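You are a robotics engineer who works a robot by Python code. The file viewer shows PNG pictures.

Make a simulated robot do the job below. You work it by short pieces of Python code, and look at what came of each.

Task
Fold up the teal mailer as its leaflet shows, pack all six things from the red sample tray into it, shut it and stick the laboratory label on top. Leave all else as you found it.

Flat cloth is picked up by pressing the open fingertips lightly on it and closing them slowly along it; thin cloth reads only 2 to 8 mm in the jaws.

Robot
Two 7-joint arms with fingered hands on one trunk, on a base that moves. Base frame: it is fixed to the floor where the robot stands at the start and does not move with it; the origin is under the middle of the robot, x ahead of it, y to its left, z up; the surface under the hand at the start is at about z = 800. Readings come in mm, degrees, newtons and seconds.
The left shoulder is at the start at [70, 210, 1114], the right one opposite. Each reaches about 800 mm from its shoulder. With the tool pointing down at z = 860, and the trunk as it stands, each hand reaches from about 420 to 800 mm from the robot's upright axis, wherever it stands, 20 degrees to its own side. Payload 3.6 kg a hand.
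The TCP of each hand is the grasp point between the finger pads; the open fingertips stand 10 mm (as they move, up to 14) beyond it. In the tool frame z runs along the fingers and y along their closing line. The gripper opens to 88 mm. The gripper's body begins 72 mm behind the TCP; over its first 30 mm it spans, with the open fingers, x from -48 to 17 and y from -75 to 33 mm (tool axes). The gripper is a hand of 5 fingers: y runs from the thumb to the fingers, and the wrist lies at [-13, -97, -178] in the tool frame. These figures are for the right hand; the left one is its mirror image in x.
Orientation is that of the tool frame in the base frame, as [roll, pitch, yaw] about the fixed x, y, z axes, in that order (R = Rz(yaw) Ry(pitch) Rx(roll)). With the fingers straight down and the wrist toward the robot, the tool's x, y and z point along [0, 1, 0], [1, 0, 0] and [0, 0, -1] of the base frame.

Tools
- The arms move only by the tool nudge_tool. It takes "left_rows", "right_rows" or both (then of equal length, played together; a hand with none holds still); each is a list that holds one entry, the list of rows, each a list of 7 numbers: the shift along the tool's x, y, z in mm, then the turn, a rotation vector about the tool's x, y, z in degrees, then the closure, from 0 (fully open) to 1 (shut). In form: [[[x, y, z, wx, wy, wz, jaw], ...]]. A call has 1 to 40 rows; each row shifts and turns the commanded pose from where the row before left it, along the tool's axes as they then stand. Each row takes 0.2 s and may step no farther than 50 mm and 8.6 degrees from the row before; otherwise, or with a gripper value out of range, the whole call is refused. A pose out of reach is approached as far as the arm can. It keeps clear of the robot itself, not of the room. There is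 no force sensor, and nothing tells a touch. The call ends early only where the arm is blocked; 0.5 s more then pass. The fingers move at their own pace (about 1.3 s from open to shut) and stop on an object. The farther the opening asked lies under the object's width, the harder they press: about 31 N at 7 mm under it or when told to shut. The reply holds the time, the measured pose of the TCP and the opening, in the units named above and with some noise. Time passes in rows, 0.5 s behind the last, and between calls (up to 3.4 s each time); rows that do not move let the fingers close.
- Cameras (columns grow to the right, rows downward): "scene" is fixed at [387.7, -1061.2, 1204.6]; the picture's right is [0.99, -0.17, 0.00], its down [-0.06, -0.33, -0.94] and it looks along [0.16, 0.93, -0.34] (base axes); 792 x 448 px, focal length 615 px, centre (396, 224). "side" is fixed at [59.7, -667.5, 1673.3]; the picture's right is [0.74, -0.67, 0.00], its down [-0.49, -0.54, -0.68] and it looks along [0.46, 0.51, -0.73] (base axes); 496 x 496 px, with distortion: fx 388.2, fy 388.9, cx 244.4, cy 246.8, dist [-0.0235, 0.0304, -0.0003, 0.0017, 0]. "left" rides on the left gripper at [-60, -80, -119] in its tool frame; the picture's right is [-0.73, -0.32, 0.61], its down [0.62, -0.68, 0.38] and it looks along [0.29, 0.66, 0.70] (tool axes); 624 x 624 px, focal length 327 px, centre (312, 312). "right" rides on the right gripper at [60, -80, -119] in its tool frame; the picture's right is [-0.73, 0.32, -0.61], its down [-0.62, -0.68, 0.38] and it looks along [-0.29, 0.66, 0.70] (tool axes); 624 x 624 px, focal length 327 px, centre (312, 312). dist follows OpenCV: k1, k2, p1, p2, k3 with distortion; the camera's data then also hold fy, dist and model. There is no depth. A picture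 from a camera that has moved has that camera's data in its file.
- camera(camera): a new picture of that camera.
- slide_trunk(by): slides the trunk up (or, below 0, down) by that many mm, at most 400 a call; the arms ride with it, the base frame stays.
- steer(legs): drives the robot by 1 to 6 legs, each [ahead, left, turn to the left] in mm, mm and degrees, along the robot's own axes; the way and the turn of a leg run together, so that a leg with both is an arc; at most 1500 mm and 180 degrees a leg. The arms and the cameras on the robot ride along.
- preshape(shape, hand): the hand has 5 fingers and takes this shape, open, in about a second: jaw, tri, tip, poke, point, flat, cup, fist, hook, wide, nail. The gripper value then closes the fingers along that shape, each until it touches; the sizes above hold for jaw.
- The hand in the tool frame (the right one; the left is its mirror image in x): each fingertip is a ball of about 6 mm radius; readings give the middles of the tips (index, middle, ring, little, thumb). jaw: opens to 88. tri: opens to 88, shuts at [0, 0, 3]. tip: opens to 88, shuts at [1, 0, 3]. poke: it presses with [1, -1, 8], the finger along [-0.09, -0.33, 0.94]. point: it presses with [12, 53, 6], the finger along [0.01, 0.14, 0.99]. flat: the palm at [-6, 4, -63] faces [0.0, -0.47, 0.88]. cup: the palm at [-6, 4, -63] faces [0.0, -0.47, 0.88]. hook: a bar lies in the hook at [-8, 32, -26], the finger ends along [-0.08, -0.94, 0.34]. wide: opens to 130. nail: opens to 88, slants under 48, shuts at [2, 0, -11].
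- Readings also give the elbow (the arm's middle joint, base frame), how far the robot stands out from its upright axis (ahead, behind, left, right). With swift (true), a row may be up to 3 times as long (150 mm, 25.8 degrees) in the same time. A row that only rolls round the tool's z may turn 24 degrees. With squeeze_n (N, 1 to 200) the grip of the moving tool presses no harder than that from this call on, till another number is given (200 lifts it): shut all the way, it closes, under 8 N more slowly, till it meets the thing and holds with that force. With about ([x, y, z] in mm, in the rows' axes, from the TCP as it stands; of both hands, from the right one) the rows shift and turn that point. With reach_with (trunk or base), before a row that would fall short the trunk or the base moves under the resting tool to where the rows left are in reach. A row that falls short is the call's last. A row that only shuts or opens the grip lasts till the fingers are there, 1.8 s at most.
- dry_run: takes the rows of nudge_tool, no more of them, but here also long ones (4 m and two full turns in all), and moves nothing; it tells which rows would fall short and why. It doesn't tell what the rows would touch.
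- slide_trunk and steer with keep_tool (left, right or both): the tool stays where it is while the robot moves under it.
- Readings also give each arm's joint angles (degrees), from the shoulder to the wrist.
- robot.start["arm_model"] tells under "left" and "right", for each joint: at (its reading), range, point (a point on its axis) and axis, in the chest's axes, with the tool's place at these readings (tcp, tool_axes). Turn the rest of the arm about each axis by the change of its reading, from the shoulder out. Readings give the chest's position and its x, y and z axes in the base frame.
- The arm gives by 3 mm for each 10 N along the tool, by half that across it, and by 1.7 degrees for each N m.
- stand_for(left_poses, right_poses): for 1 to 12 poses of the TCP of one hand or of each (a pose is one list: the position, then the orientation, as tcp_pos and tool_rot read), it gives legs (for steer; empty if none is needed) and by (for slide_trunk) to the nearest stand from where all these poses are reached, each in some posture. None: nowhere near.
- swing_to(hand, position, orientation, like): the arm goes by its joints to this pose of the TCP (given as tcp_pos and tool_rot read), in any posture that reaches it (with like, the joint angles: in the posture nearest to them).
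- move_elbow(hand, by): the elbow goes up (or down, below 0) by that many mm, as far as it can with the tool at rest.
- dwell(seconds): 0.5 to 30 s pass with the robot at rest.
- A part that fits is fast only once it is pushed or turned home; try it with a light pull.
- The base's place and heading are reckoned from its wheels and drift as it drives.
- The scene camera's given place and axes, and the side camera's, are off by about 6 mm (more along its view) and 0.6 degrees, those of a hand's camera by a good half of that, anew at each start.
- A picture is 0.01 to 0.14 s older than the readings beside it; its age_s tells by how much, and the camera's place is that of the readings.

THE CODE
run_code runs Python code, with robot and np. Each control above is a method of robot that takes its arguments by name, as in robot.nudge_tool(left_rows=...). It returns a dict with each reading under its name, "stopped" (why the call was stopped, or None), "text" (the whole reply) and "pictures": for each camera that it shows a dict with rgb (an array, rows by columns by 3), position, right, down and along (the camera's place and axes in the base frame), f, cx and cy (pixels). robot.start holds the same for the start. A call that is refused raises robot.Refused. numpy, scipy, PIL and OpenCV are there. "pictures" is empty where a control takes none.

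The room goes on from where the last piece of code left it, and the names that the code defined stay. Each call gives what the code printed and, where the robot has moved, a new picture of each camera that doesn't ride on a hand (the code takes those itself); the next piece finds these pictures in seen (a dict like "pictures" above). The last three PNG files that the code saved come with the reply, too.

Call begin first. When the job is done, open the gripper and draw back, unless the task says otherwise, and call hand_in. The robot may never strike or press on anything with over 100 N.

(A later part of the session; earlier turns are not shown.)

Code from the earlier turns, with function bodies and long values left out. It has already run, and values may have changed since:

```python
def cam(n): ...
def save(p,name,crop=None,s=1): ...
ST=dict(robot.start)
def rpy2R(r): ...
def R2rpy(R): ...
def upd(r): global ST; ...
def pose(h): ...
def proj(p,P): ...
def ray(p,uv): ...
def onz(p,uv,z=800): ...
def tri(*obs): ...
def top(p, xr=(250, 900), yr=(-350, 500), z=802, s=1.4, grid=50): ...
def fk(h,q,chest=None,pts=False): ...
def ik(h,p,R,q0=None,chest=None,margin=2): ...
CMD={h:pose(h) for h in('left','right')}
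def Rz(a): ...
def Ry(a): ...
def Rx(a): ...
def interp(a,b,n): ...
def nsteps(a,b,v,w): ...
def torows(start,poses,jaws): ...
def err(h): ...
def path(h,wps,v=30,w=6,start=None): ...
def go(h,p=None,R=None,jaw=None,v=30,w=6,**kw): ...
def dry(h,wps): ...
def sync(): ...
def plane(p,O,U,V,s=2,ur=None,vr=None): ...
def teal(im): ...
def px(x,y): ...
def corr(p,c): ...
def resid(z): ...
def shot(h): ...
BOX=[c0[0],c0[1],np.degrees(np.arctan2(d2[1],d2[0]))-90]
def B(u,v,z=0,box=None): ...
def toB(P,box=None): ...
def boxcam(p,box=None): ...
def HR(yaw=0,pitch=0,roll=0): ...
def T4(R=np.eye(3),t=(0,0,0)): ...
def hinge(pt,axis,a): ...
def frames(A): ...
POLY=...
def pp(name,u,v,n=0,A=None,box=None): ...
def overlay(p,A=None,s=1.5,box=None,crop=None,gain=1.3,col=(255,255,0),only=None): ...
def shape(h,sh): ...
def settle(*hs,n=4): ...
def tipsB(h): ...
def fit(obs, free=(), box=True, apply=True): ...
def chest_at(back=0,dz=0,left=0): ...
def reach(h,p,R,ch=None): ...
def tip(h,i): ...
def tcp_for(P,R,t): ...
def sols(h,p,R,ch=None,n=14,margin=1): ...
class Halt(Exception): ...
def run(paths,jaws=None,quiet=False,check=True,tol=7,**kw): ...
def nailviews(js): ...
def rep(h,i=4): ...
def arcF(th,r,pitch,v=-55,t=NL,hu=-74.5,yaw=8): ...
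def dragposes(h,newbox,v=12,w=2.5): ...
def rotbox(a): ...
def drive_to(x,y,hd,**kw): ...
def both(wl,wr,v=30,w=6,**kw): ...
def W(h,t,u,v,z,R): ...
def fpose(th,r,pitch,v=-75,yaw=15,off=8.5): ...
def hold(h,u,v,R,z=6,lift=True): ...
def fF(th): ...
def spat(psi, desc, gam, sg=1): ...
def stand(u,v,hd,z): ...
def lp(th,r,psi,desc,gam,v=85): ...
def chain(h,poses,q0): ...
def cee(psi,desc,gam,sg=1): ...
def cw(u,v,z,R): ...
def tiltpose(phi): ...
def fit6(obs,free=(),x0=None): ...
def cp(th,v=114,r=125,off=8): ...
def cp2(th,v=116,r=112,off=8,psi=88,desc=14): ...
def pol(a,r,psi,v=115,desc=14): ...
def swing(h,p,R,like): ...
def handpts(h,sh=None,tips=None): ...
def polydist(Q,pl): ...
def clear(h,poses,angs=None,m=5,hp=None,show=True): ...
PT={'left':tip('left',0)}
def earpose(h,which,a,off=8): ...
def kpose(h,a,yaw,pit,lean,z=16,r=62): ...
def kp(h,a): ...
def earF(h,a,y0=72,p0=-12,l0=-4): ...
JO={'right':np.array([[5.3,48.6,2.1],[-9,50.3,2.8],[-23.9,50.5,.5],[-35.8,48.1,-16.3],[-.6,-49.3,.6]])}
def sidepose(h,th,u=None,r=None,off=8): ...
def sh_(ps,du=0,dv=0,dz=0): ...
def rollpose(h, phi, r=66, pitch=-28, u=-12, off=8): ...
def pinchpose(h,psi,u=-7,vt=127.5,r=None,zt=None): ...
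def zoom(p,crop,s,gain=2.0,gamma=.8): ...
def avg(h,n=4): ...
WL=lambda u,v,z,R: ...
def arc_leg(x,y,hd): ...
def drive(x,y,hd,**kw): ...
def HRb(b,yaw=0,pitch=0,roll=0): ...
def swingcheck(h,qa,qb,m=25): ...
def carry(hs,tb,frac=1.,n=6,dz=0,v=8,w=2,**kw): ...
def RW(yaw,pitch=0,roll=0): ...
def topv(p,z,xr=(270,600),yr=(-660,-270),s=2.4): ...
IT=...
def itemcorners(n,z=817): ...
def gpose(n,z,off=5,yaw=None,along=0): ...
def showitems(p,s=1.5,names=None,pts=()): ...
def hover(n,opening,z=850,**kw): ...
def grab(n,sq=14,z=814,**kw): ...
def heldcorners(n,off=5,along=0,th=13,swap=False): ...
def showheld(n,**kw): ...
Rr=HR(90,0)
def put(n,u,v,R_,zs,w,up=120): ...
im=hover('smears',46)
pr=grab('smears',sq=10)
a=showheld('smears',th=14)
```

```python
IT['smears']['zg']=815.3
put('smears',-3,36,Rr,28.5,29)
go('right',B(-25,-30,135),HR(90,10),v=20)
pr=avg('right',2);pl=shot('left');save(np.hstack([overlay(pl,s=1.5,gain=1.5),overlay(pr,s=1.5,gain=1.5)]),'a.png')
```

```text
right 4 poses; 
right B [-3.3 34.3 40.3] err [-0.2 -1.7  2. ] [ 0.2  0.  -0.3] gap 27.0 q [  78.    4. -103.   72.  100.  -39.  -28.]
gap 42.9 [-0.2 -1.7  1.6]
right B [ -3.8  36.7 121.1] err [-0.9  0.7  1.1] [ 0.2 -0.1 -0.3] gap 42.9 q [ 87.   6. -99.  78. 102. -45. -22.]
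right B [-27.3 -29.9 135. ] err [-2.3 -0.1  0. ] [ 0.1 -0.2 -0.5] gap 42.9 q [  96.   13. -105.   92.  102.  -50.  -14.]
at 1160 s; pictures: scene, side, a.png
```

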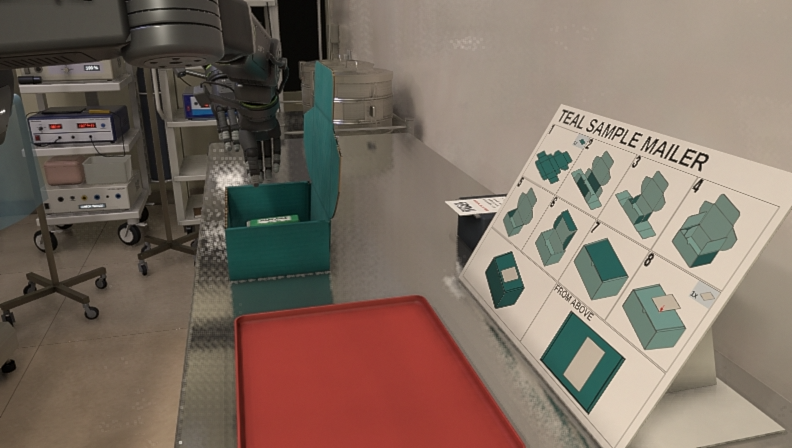

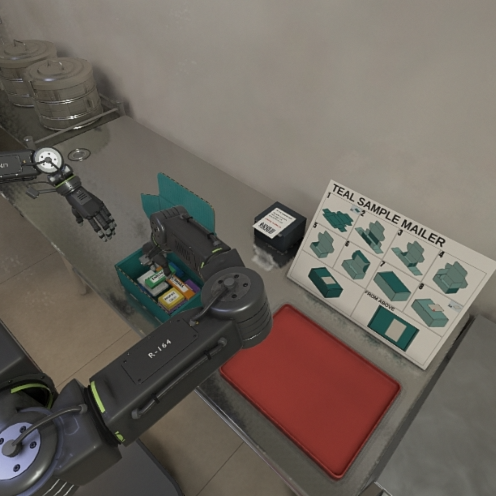

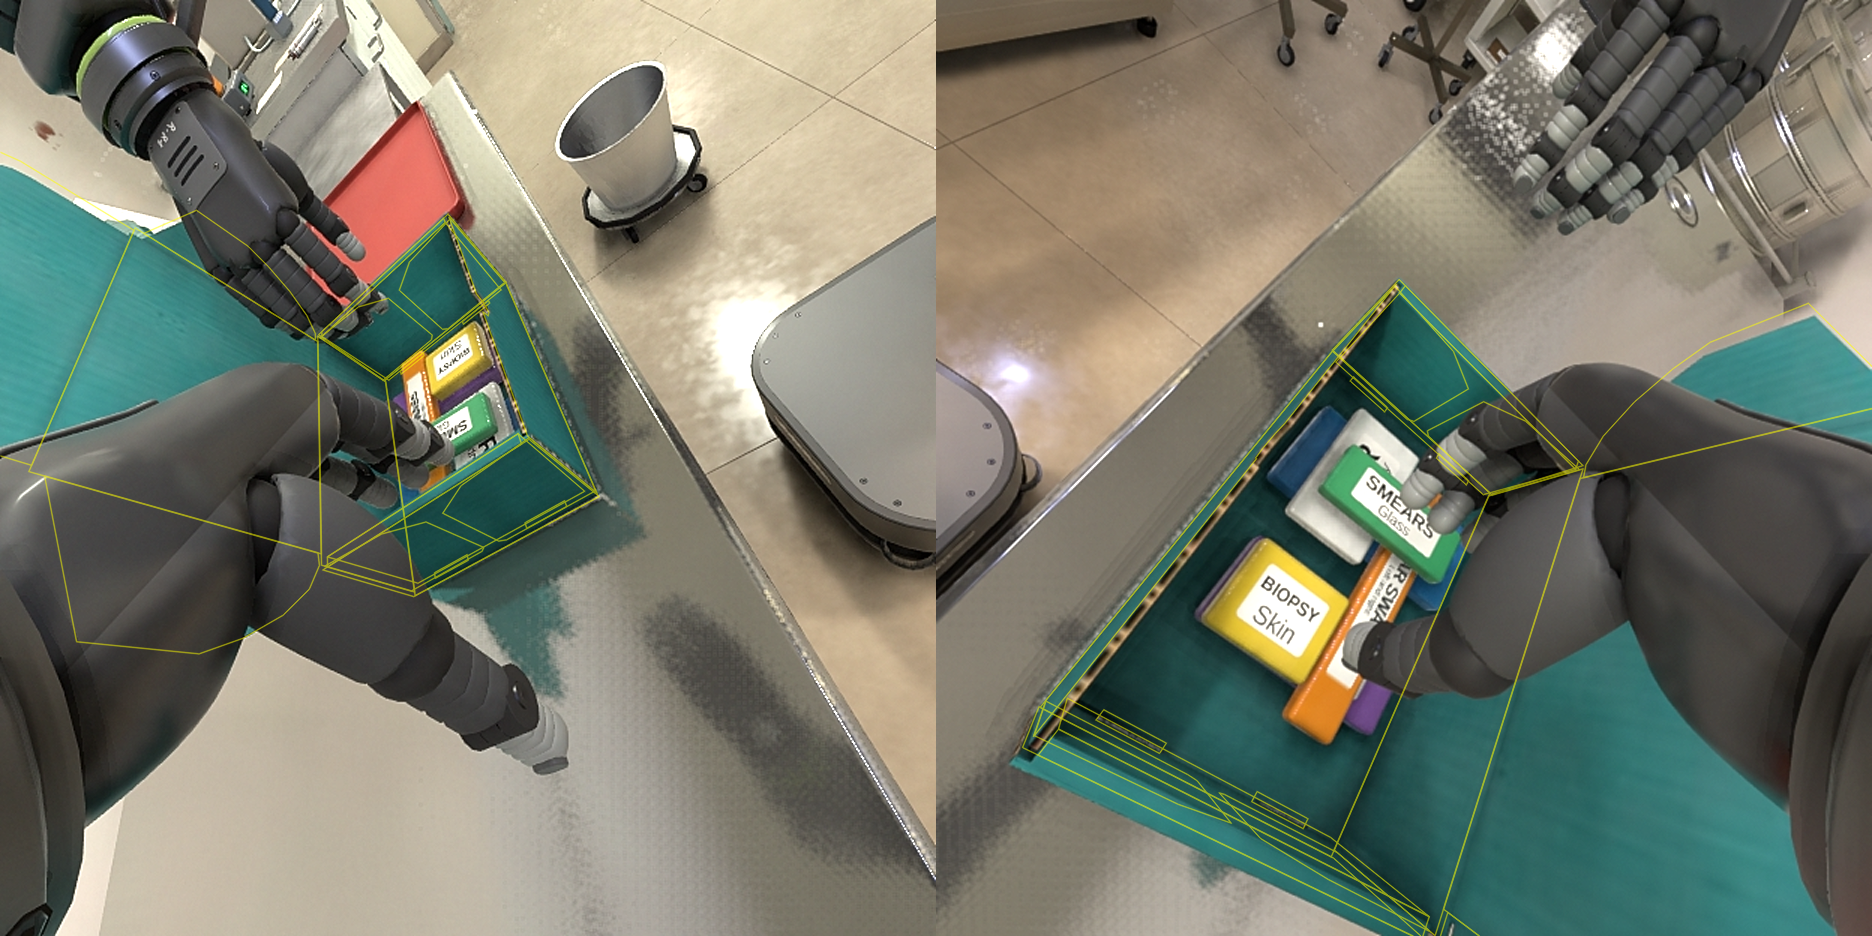

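```python
print(POLY['wR'],POLY['Tuck'],POLY['Lid'],ST['trunk travel left (down, up)'])
go('right',B(-50,-180,150),HR(75,-10),v=25)
S=B(-520,0,0);drive(S[0],S[1],BOX[2],keep_tool='both')
print(ST['left_joint angles'],ST['right_joint angles'],ST['chest position'],toB(CMD['left'][0]),toB(CMD['right'][0]))
pl=avg('left',2);pr=avg('right',2)
save(np.hstack([overlay(pl,s=1.5,gain=1.5),overlay(pr,s=1.5,gain=1.5)]),'a.png')
```

```text
[(163, -107.5), (163, -117), (172, -136), (190, -156), (212, -172), (232, -182), (277, -182), (303, -107.5)] [(308.5, -104), (370, -103), (383, -98), (388.5, -86), (388.5, 86), (383, 98), (370, 103), (308.5, 104)] [(160.5, -107.5), (308.5, -107.5), (308.5, 107.5), (160.5, 107.5)] [-706.0, 234.0]
right B [ -50.9 -179.3  149.5] err [-1.   0.6 -0.5] [-0.   0.  -0.3] gap 42.9 q [  93.   54. -106.  122.   91.  -31.   -9.]
[-35. 128.  -2.] None  [-172.9, -85.7, 4.0]
[84.1, 66.9, -90.6, 111.5, -69.7, 56.2, 136.3] [86.6, 66.7, -97.3, 109.3, 119.2, -43.4, -48.8] [-169.7, -84.7, 1171.9] [-69.3 195.9 150.8] [ -50.2 -183.2  150.9]
at 1166 s; pictures: scene, side, a.png
```

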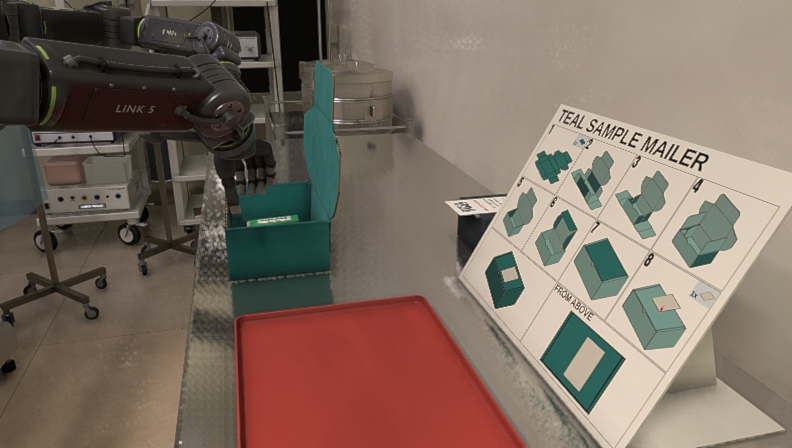

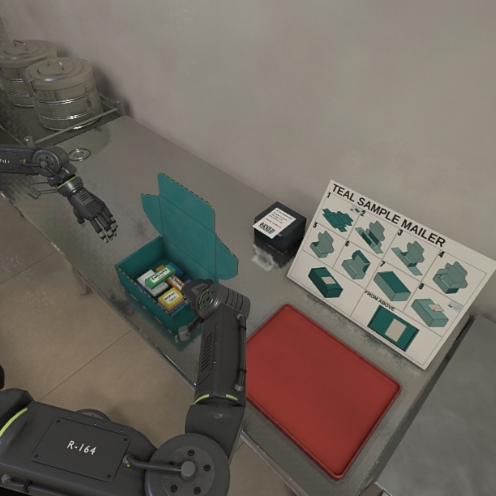

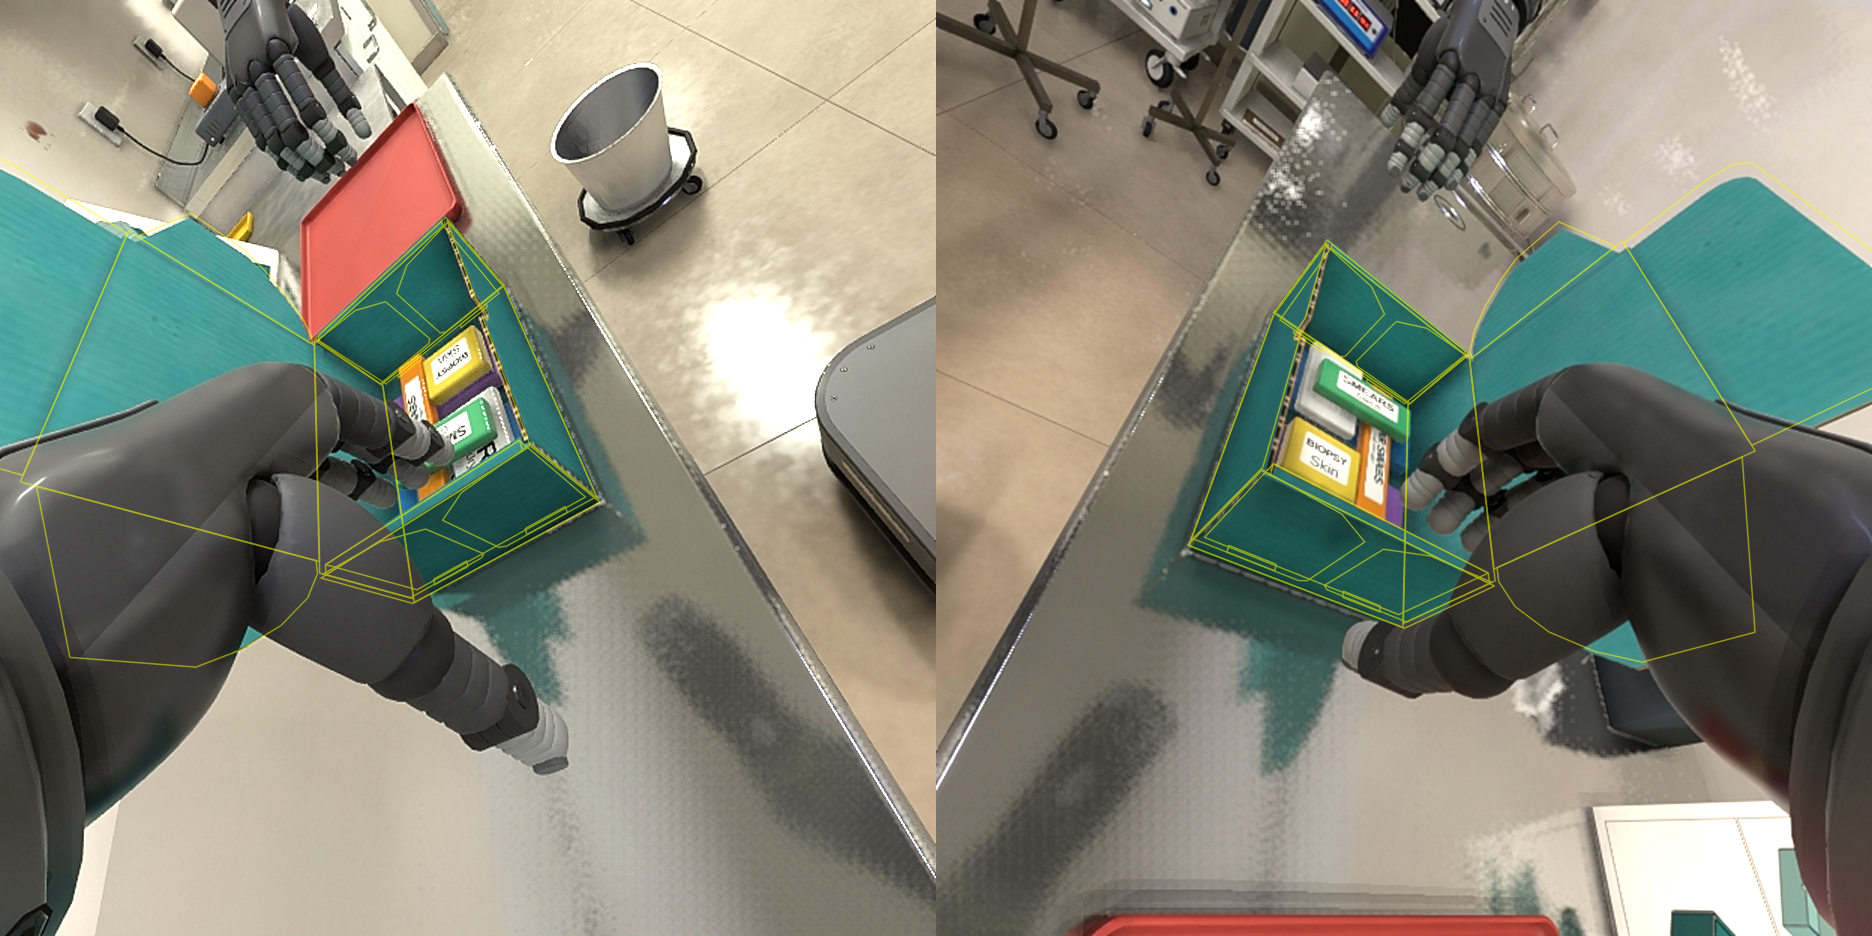

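```python
fit([(pr,'F',(-158.5,115.5),(1327-936,243),1.5),(pr,'F',(-158.5,-115.5),(1268-936,466),1.5),(pr,'base',(-77.5,-120,-1.5),(1187-936,552),1.5),(pr,'base',(78.5,-120,-1.5),(1404-936,628),1.5),(pr,'K',(160.5,112),(1470-936,357),1.5),(pr,'Lid',(308.5,104),(1620-936,251),1.5),
     (pl,'F',(-158.5,-115.5),(445,219),1.5),(pl,'F',(-158.5,115.5),(527,446),1.5),(pl,'base',(-77.5,120,-1.5),(602,503),1.5),(pl,'K',(160.5,-112),(313,343),1.5),(pl,'Lid',(308.5,-104),(128,236),1.5)],free=['F','K','Lid'])
go('right',B(-90,-120,230),HR(45,-25),v=25);go('left',B(-100,150,230),HR(-50,-25),v=25)
pl=avg('left',2);pr=avg('right',2)
save(np.hstack([overlay(pl,s=1.5,gain=1.5),overlay(pr,s=1.5,gain=1.5)]),'a.png')
save(overlay(shot('scene'),s=4,crop=(210,40,370,300)),'b.png')
```

```text
box [346.  -44.4   4.3] {'F': np.float64(90.8), 'K': np.float64(88.6), 'Lid': np.float64(-2.2)} res [ 0.5  0.9 -1.5  1.9 -0.2 -2.1 -0.2  1.8 -0.2 -0.1  3.4 -3.9  0.2  1.9  0.2 -1.2  0.1  1.5  0.4  0.1 -1.5  0.5]
right B [ -87.3 -121.4  229.6] err [ 2.8 -1.2 -0.4] [ 0.2 -0.3  0.2] gap 42.9 q [ 89.  74. -94. 141.  48. -32.  43.]
left B [-99.5 150.5 230. ] err [0.4 0.6 0. ] [ 0.  -0.   0.3] gap 88.2 q [  13.   34.    5.  139. -111.   81.  172.]
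at 1170 s; pictures: scene, side, a.png, b.png
```

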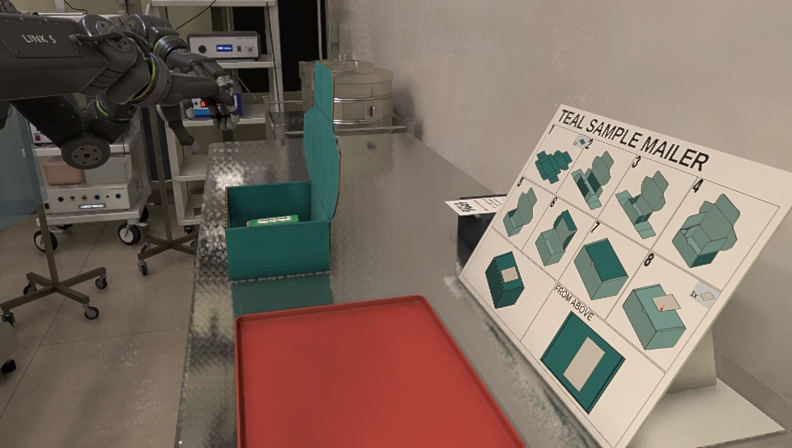

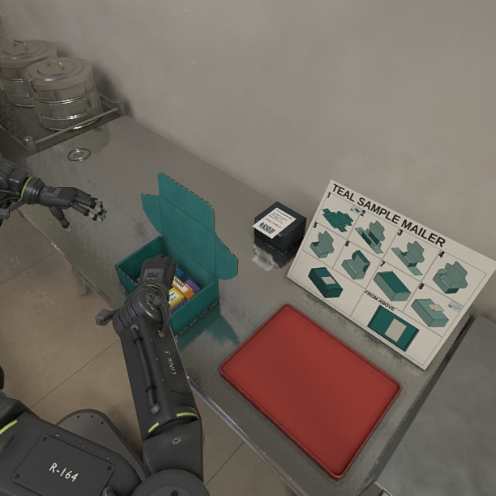

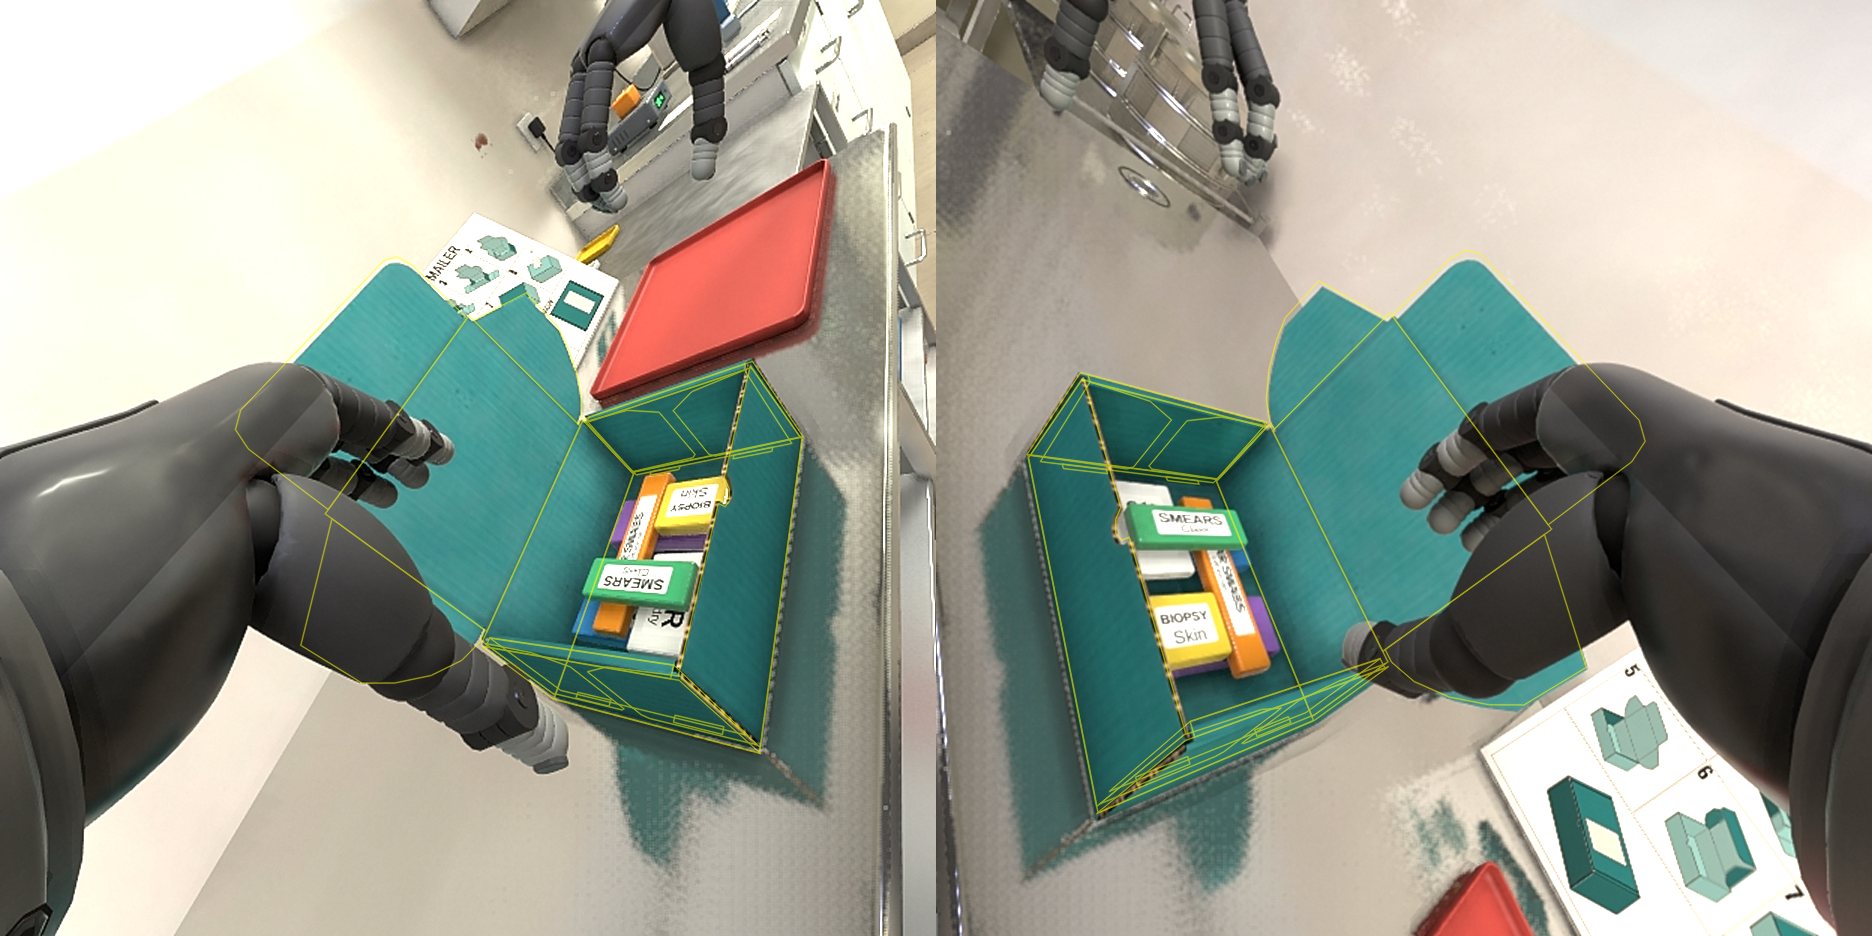

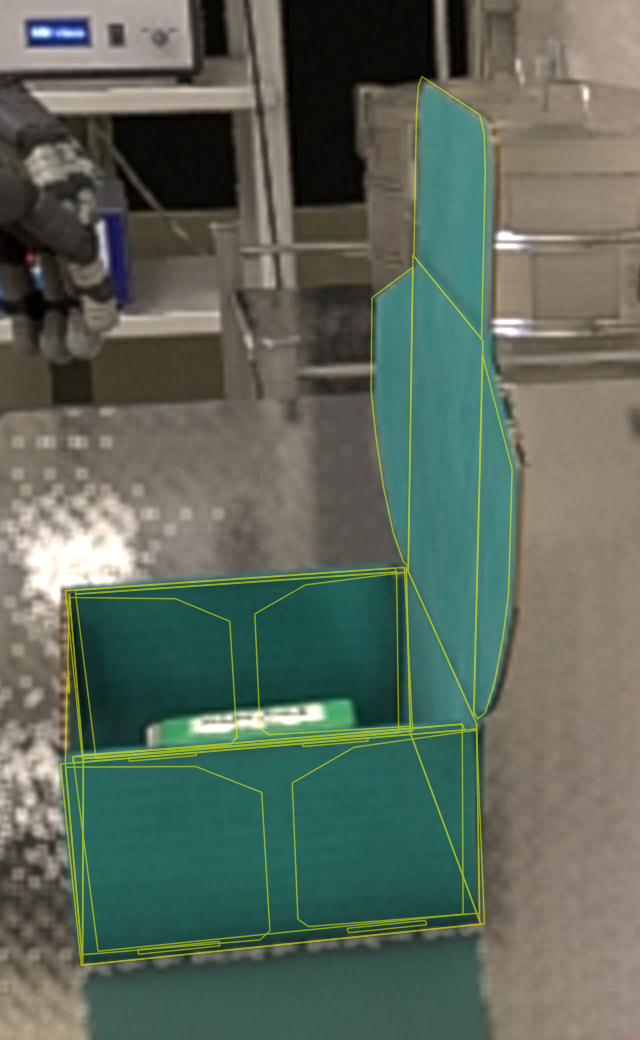

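```python
POLY['Tuck']=[(308.5,-104),(367,-103),(380,-98),(385.5,-86),(385.5,86),(380,98),(367,103),(308.5,104)]
def tuckpt(b,d=58,n=-7.7,v=0,A=None): return pp('Tuck',308.5+d,v,n,A={**(A or {}),'Tuck':b})
def lidpt(s,v,n=7.5,A=None): return pp('Lid',160.5+s,v,n,A=A)
print(toB(tuckpt(0)),toB(tuckpt(100)),toB(lidpt(136,25)))
for dz in [0,100,200]:
  ch=(np.array(ST['chest position'])+[0,0,dz],Rz(BOX[2]))
  for yaw,pit in [(0,-10),(20,-20),(40,-20),(30,0)]:
    R_=HR(yaw,pit);o=[]
    for b in [0,50,100]:
        s=sols('right',tcp_for(tuckpt(b,v=-10),R_,JO['right'][1]),R_,ch,n=8);o.append((s[0][0],s[0][1].astype(int).tolist()) if s else None)
    print(dz,'R',yaw,pit,o)
  for yaw,pit in [(-25,-70),(-35,-60)]:
    R_=HR(yaw,pit);s=sols('left',tcp_for(lidpt(130,25),R_,PT['left']),R_,ch,n=12);print(dz,'L',yaw,pit,[(x[0],x[1].astype(int).tolist()) for x in s[:3]])
```

```text
[ 99.8  -0.  290.1] [ 29.9  -0.  233.9] [ 80.2  25.  221.2]
0 R 0 -10 [(15, [120, 17, -113, 100, 67, -66, 91]), (12, [123, 18, -115, 111, 66, -69, 100]), (10, [119, 17, -116, 117, 59, -71, 109])]
0 R 20 -20 [(31, [117, 30, -115, 111, 48, -50, 85]), (22, [117, 32, -114, 122, 43, -57, 92]), (18, [109, 33, -114, 126, 33, -62, 97])]
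0 R 40 -20 [(32, [86, 41, -79, 106, 62, -49, 34]), (26, [81, 44, -75, 118, 55, -54, 41]), (21, [73, 46, -74, 123, 45, -54, 44])]
0 R 30 0 [(25, [126, 23, -122, 93, 100, -43, 38]), (26, [117, 31, -108, 106, 84, -55, 50]), (31, [118, 31, -114, 113, 76, -50, 60])]
0 L -25 -70 [(42, [22, 28, -44, 102, 98, 21, -67]), (42, [31, 34, -58, 102, -77, -32, 117]), (42, [23, 28, -46, 102, 98, 23, -67])]
0 L -35 -60 [(39, [59, 46, -87, 105, 118, 33, -53]), (39, [23, 32, -39, 105, -11, -9, 49]), (39, [58, 46, -86, 105, 118, 33, -53])]
100 R 0 -10 [(15, [108, 16, -117, 101, 52, -66, 101]), (10, [109, 17, -117, 112, 49, -71, 109]), (6, [101, 17, -118, 114, 41, -75, 113])]
100 R 20 -20 [(29, [101, 30, -114, 110, 29, -52, 92]), (21, [98, 32, -114, 120, 24, -60, 96]), (17, [90, 33, -114, 122, 15, -64, 98])]
100 R 40 -20 [(39, [76, 41, -83, 105, 48, -40, 38]), (28, [64, 44, -74, 116, 40, -48, 40]), (26, [54, 44, -72, 118, 31, -47, 42])]
100 R 30 0 [(33, [107, 27, -114, 96, 76, -45, 49]), (28, [112, 29, -119, 108, 68, -44, 63]), (24, [109, 28, -123, 113, 57, -43, 74])]
100 L -25 -70 [(46, [20, 23, -49, 83, 61, 30, -31]), (44, [26, 28, -59, 83, 73, 37, -36]), (41, [14, 18, -37, 83, 41, 23, -19])]
100 L -35 -60 [(55, [31, 35, -61, 89, 77, 21, -32]), (55, [27, 33, -54, 89, 69, 17, -28]), (54, [24, 31, -50, 89, 61, 14, -23])]
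200 R 0 -10 [(15, [93, 15, -117, 96, 38, -66, 105]), (8, [91, 16, -118, 106, 33, -73, 111]), (5, [83, 16, -118, 106, 26, -76, 113])]
200 R 20 -20 [(30, [84, 29, -112, 103, 13, -51, 95]), (22, [80, 31, -113, 112, 7, -59, 97]), (24, [8, 10, -34, 111, -4, -57, 20])]
200 R 40 -20 [(46, [69, 38, -92, 98, 31, -29, 49]), (36, [48, 40, -70, 108, 28, -40, 36]), (37, [38, 39, -67, 107, 21, -37, 36])]
200 R 30 0 [(26, [76, 29, -89, 93, 53, -55, 43]), (24, [77, 33, -94, 104, 47, -57, 54]), (26, [72, 33, -98, 106, 39, -55, 59])]
200 L -25 -70 [(35, [20, 12, -47, 54, 33, 45, -7]), (33, [23, 15, -55, 54, 45, 48, -11]), (32, [17, 9, -38, 54, 21, 43, -1])]
200 L -35 -60 [(48, [27, 25, -61, 65, 44, 33, -4]), (48, [27, 25, -61, 65, 44, 33, -4]), (46, [24, 23, -54, 65, 33, 30, 2])]
at 1170 s; pictures: none, as the robot has not moved
```

```python
r=upd(robot.slide_trunk(by=100));settle('left','right',n=1);print(ST['chest position'],toB(CMD['left'][0]),toB(CMD['right'][0]))
Rb=HR(-30,-65)
qa=np.array(ST['left_joint angles'])
for pos in [(-90,230,260),(-120,200,300)]:
    qb,eb=ik('left',B(*pos),Rb,np.array([25,45,-55,110,65,22,-27.]),margin=6);print(qb,eb);res=swingcheck('left',qa,qb,m=60)
```

```text
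[-169.5, -84.2, 1272.6] [-99.3 150.6 328.9] [ -87.6 -121.2  328. ]
[ 12.3  84.3 -60.9 126.   80.4  49.6 -24.1] 0.00197747618631008
hand range [-310.    36.9  212.9] [-51.3 342.4 472.1]
left 15 poses; 
[ 14.9  88.8 -64.  138.   88.   50.8 -34.4] 2.259205262482003
hand range [-348.7   34.7  251.7] [-51.3 313.9 505.4]
left 15 poses;
at 1172 s; pictures: scene, side
```

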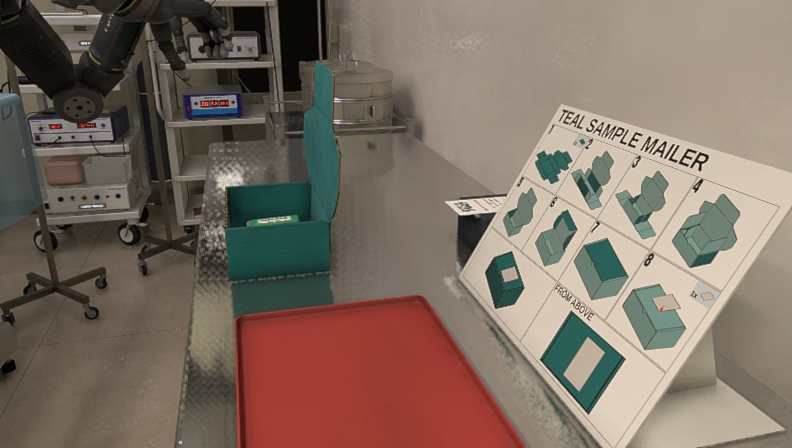

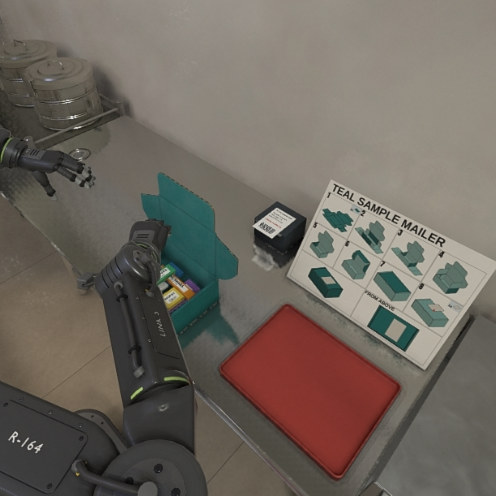

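```python
swing('left',B(-90,230,260),Rb,[15,70,-58,124,75,40,-24])
shape('left','point');print(np.array(ST['left_fingertips']));PT['left']=np.array(ST['left_fingertips'])[0]
go('right',jaw=0.0,quiet=True);upd(robot.dwell(seconds=.5))
Rh=HR(30,-15)
def back(s,v=25,n=7.5): return (tcp_for(lidpt(s,v,n),Rb,PT['left']),Rb)
def hook(b,d=58,n=-7.7,v=-12): return (tcp_for(tuckpt(b,d,n,v),Rh,JO['right'][1]),Rh)
wl=[back(136,60,70),back(136,25,20),back(136)]
clear('left',path('left',wl),m=12)
for b in [0,30,60,80,100]:
    s=np.interp(b,[50,90],[136,112])
    print(b,end=' ');clear('left',[back(s)],[{'Tuck':b}],m=8);print(b,end=' ');clear('right',[hook(b)],[{'Tuck':b}],m=4)
    nm,P,r=handpts('left');nm2,P2,r2=handpts('right');a=back(s);c=hook(b)
    D=np.linalg.norm((a[0]+P@a[1].T)[:,None]-(c[0]+P2@c[1].T)[None],axis=2)-r[:,None]-r2[None];i,j=np.unravel_index(D.argmin(),D.shape);print('   hands',D.min().round(),nm[i],nm2[j])
```

```text
[ 11.   84.2 -59.5 126.   80.3  49.4 -24.1] 0.0006427485858100697 [-280.9   78.   260. ] [-90.  230.  411.6]
None [5.2, 84.4, -53.6, 126.6, 80.3, 49.2, -24.2] [-90.1 229.9 260. ]
[[-11.2  53.7   0.2]
 [  8.1  -5.5 -43.4]
 [ 20.5  -7.4 -48.5]
 [ 31.3  -7.6 -50.6]
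 [-15.7  27.7 -23. ]]
left 11 poses; index_tip/Lid:0.4@10, index/Lid:4.2@10, index_tip/Tuck:6.9@10, index/Tuck:7.0@10, ring/Lid:10.1@10, little/Lid:11.4@10
0 left 1 poses; index_tip/Lid:0.4@0, index/Lid:4.2@0, index_tip/Tuck:6.9@0, index/Tuck:7.0@0
0 right 1 poses; index_tip/Tuck:-6.9@0, index/Tuck:-6.8@0, middle/Tuck:-2.6@0, middle_tip/Tuck:-0.1@0
   hands 59.0 index index_tip
30 left 1 poses; index_tip/Lid:0.4@0, index/Lid:4.2@0, index_tip/Tuck:6.9@0, index/Tuck:7.0@0
30 right 1 poses; index_tip/Tuck:-6.6@0, index/Tuck:-4.4@0, middle_tip/Tuck:0.2@0, middle/Tuck:2.3@0
   hands 53.0 index index_tip
60 left 1 poses; index_tip/Lid:0.4@0, index/Lid:4.2@0
60 right 1 poses; index_tip/Tuck:-3.3@0, middle_tip/Tuck:0.4@0, index/Tuck:1.2@0
   hands 46.0 index index_tip
80 left 1 poses; index_tip/Lid:0.4@0, index/Lid:4.2@0
80 right 1 poses; index_tip/Tuck:-0.5@0, middle_tip/Tuck:0.6@0
   hands 46.0 index index_tip
100 left 1 poses; index_tip/Lid:0.4@0, index/Tuck:3.8@0, index/Lid:4.2@0
100 right 1 poses; middle_tip/Tuck:0.6@0, index_tip/Tuck:2.4@0, ring_tip/Tuck:2.8@0
   hands 41.0 index index_tip
at 1181 s; pictures: scene, side
```

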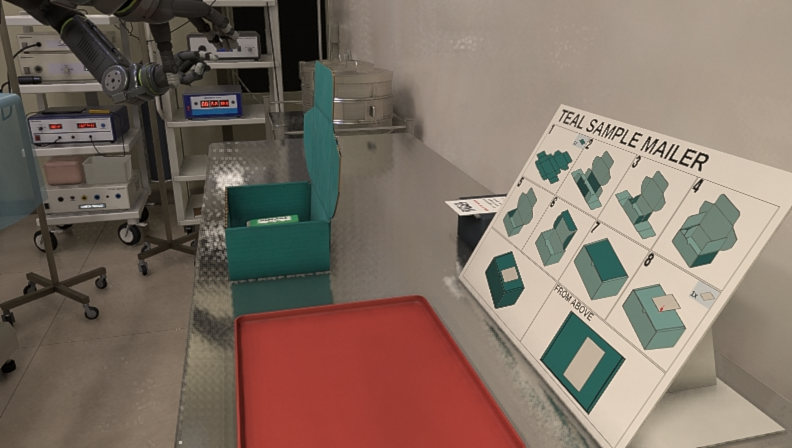

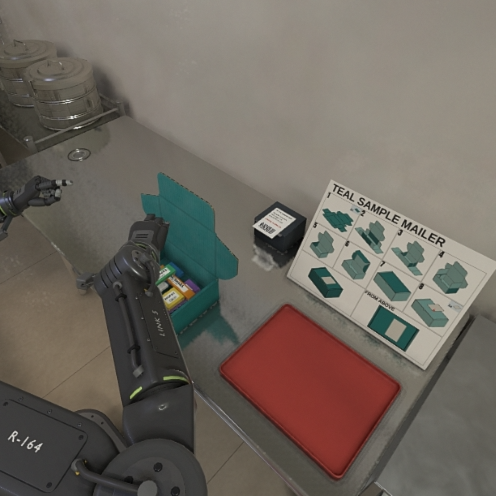

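```python
def hook(b,d=60,n=-7.7,v=8): return (tcp_for(tuckpt(b,d,n,v),Rh,JO['right'][0]),Rh)
h0=hook(0,n=-18)
wr=[(B(-40,-60,375),Rh),(h0[0]+[0,0,70],Rh),h0]
clear('right',path('right',wr),m=10)
run({'right':path('right',wr[:2],v=25)})
run({'left':path('left',[back(136,60,70),back(136,15,20)],v=22)})
go('left',*back(136,15,8.5),v=4)
go('right',*h0,v=12)
pl=shot('left');pr=shot('right')
save(np.hstack([overlay(pl,s=1.5,gain=1.3),overlay(pr,s=1.5,gain=1.3)]),'a.png')
```

```text
right 12 poses; index/Tuck:7.3@11
right B [ 72.5 -18.4 349.5] err [ 0.5  2.  -0.6] [-0.2  0.3 -0.2] gap 86.3 q [ 96.  34. -93. 102.  57. -52.  52.]
left B [ 52.9  38.  172.7] err [-0.7  1.8 -0.7] [ 0.2 -0.1 -0.4] gap 80.5 q [ 27.  33. -61.  92.  81.  30. -42.]
left B [ 63.2  37.  172.4] err [-1.9  0.7 -0.3] [ 0.2  0.  -0.4] gap 80.5 q [ 28.  32. -62.  89.  80.  30. -40.]
right B [ 71.3 -19.4 281.6] err [-0.6  0.9  1.5] [-0.1  0.2 -0.2] gap 86.3 q [ 87.  34. -94. 102.  45. -48.  57.]
at 1189 s; pictures: scene, side, a.png
```

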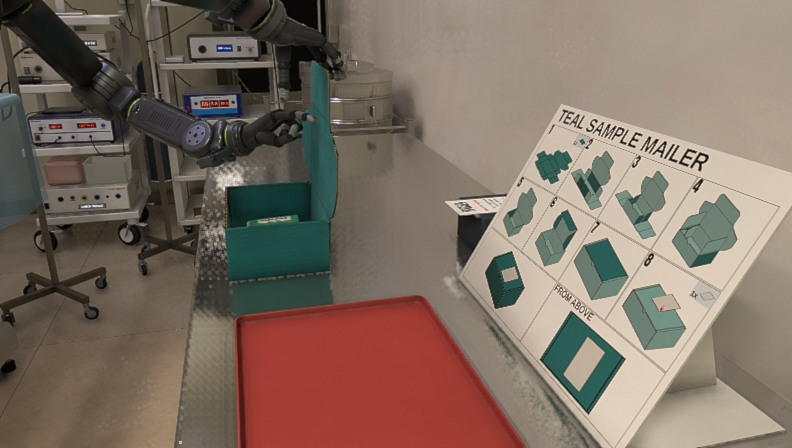

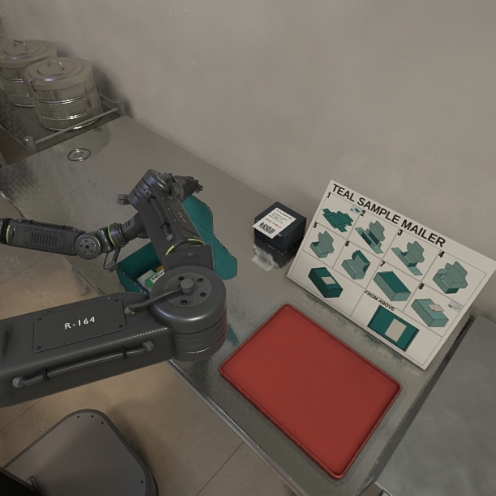

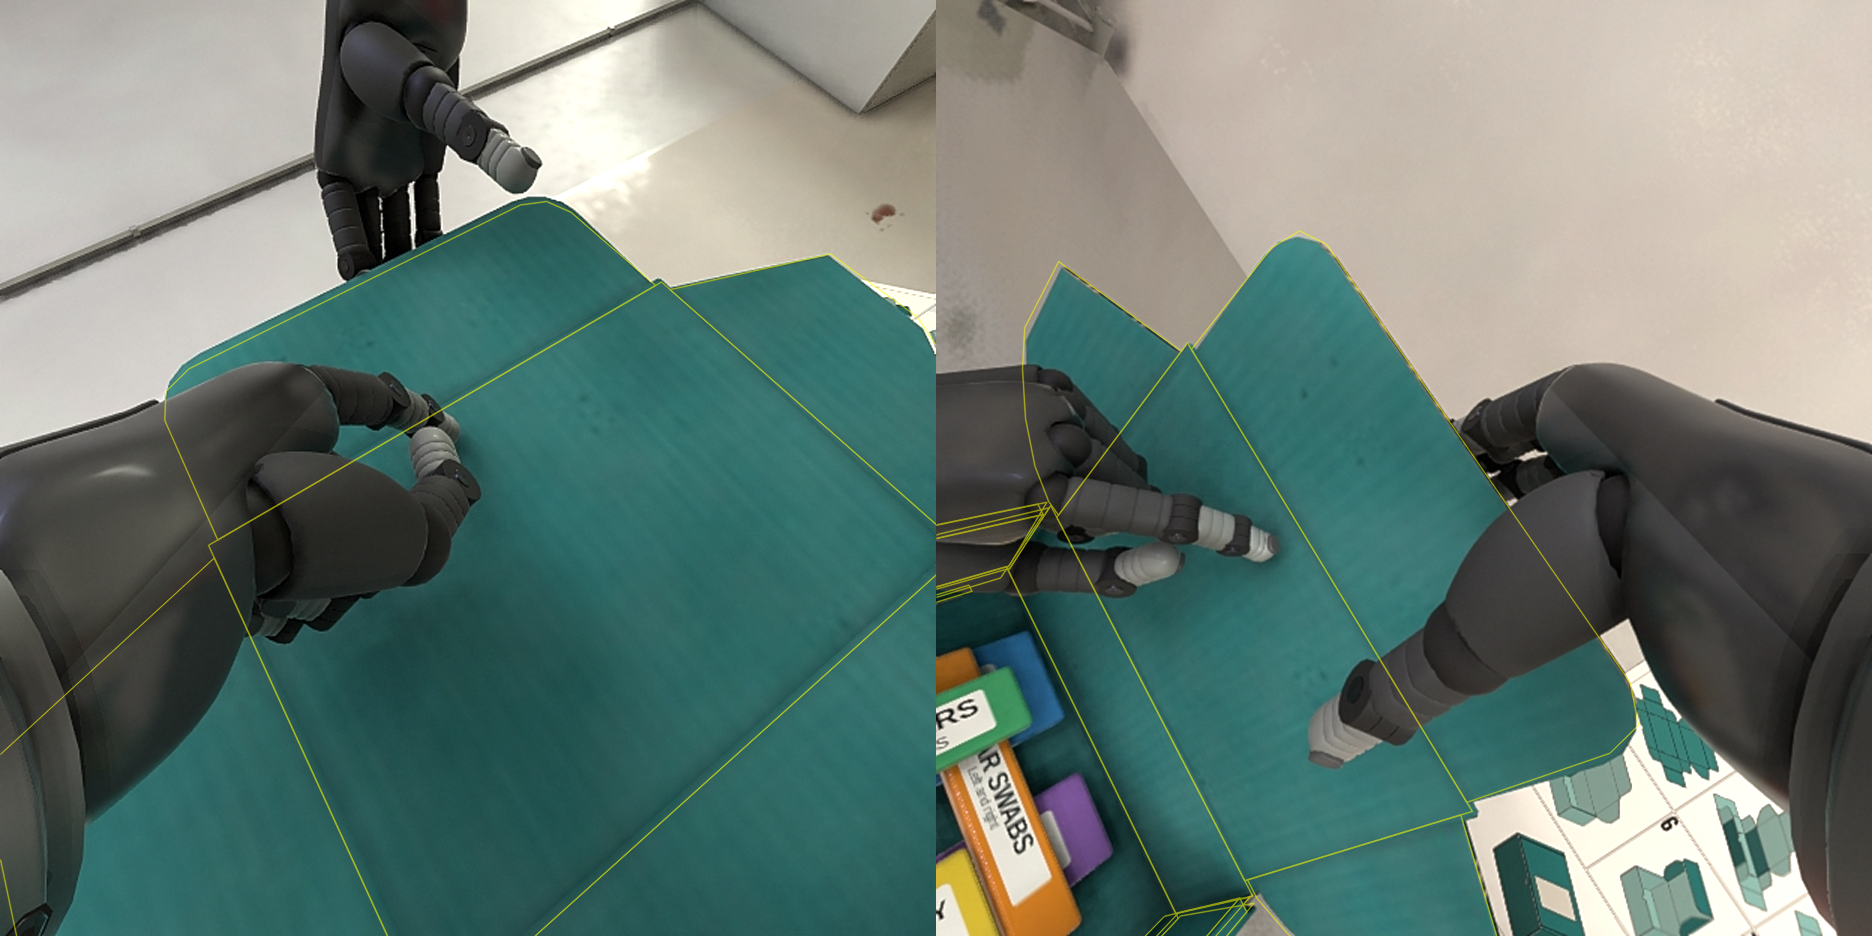

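```python
go('left',*back(136,15,6),v=3)
run({'right':path('right',[hook(b) for b in [0,10,20]],v=4)})
a=overlay(shot('scene'),{'Tuck':20},s=3.4,crop=(200,20,400,300))
run({'right':path('right',[hook(b) for b in [30,40]],v=4)})
b=overlay(shot('scene'),{'Tuck':40},s=3.4,crop=(200,20,400,300))
save(np.hstack([a,b]),'b.png')
pl=shot('left');pr=shot('right')
save(np.hstack([overlay(pl,{'Tuck':40},s=1.3,gain=1.3),overlay(pr,{'Tuck':40},s=1.3,gain=1.3)]),'a.png')
```

```text
left B [ 65.8  36.9 172.2] err [-1.8  0.6 -0.3] [ 0.2  0.  -0.5] gap 80.5 q [ 29.  32. -62.  89.  80.  30. -39.]
right B [ 39.9 -21.  281. ] err [-0.6 -0.8 -0.1] [-0.1  0.2 -0.4] gap 85.0 q [ 88.  36. -95. 110.  42. -52.  62.]
right B [ 20.9 -20.6 274.2] err [ 0.2 -0.3 -0. ] [-0.1  0.  -0.6] gap 85.5 q [ 86.  37. -95. 114.  38. -54.  65.]
at 1194 s; pictures: scene, side, b.png, a.png
```

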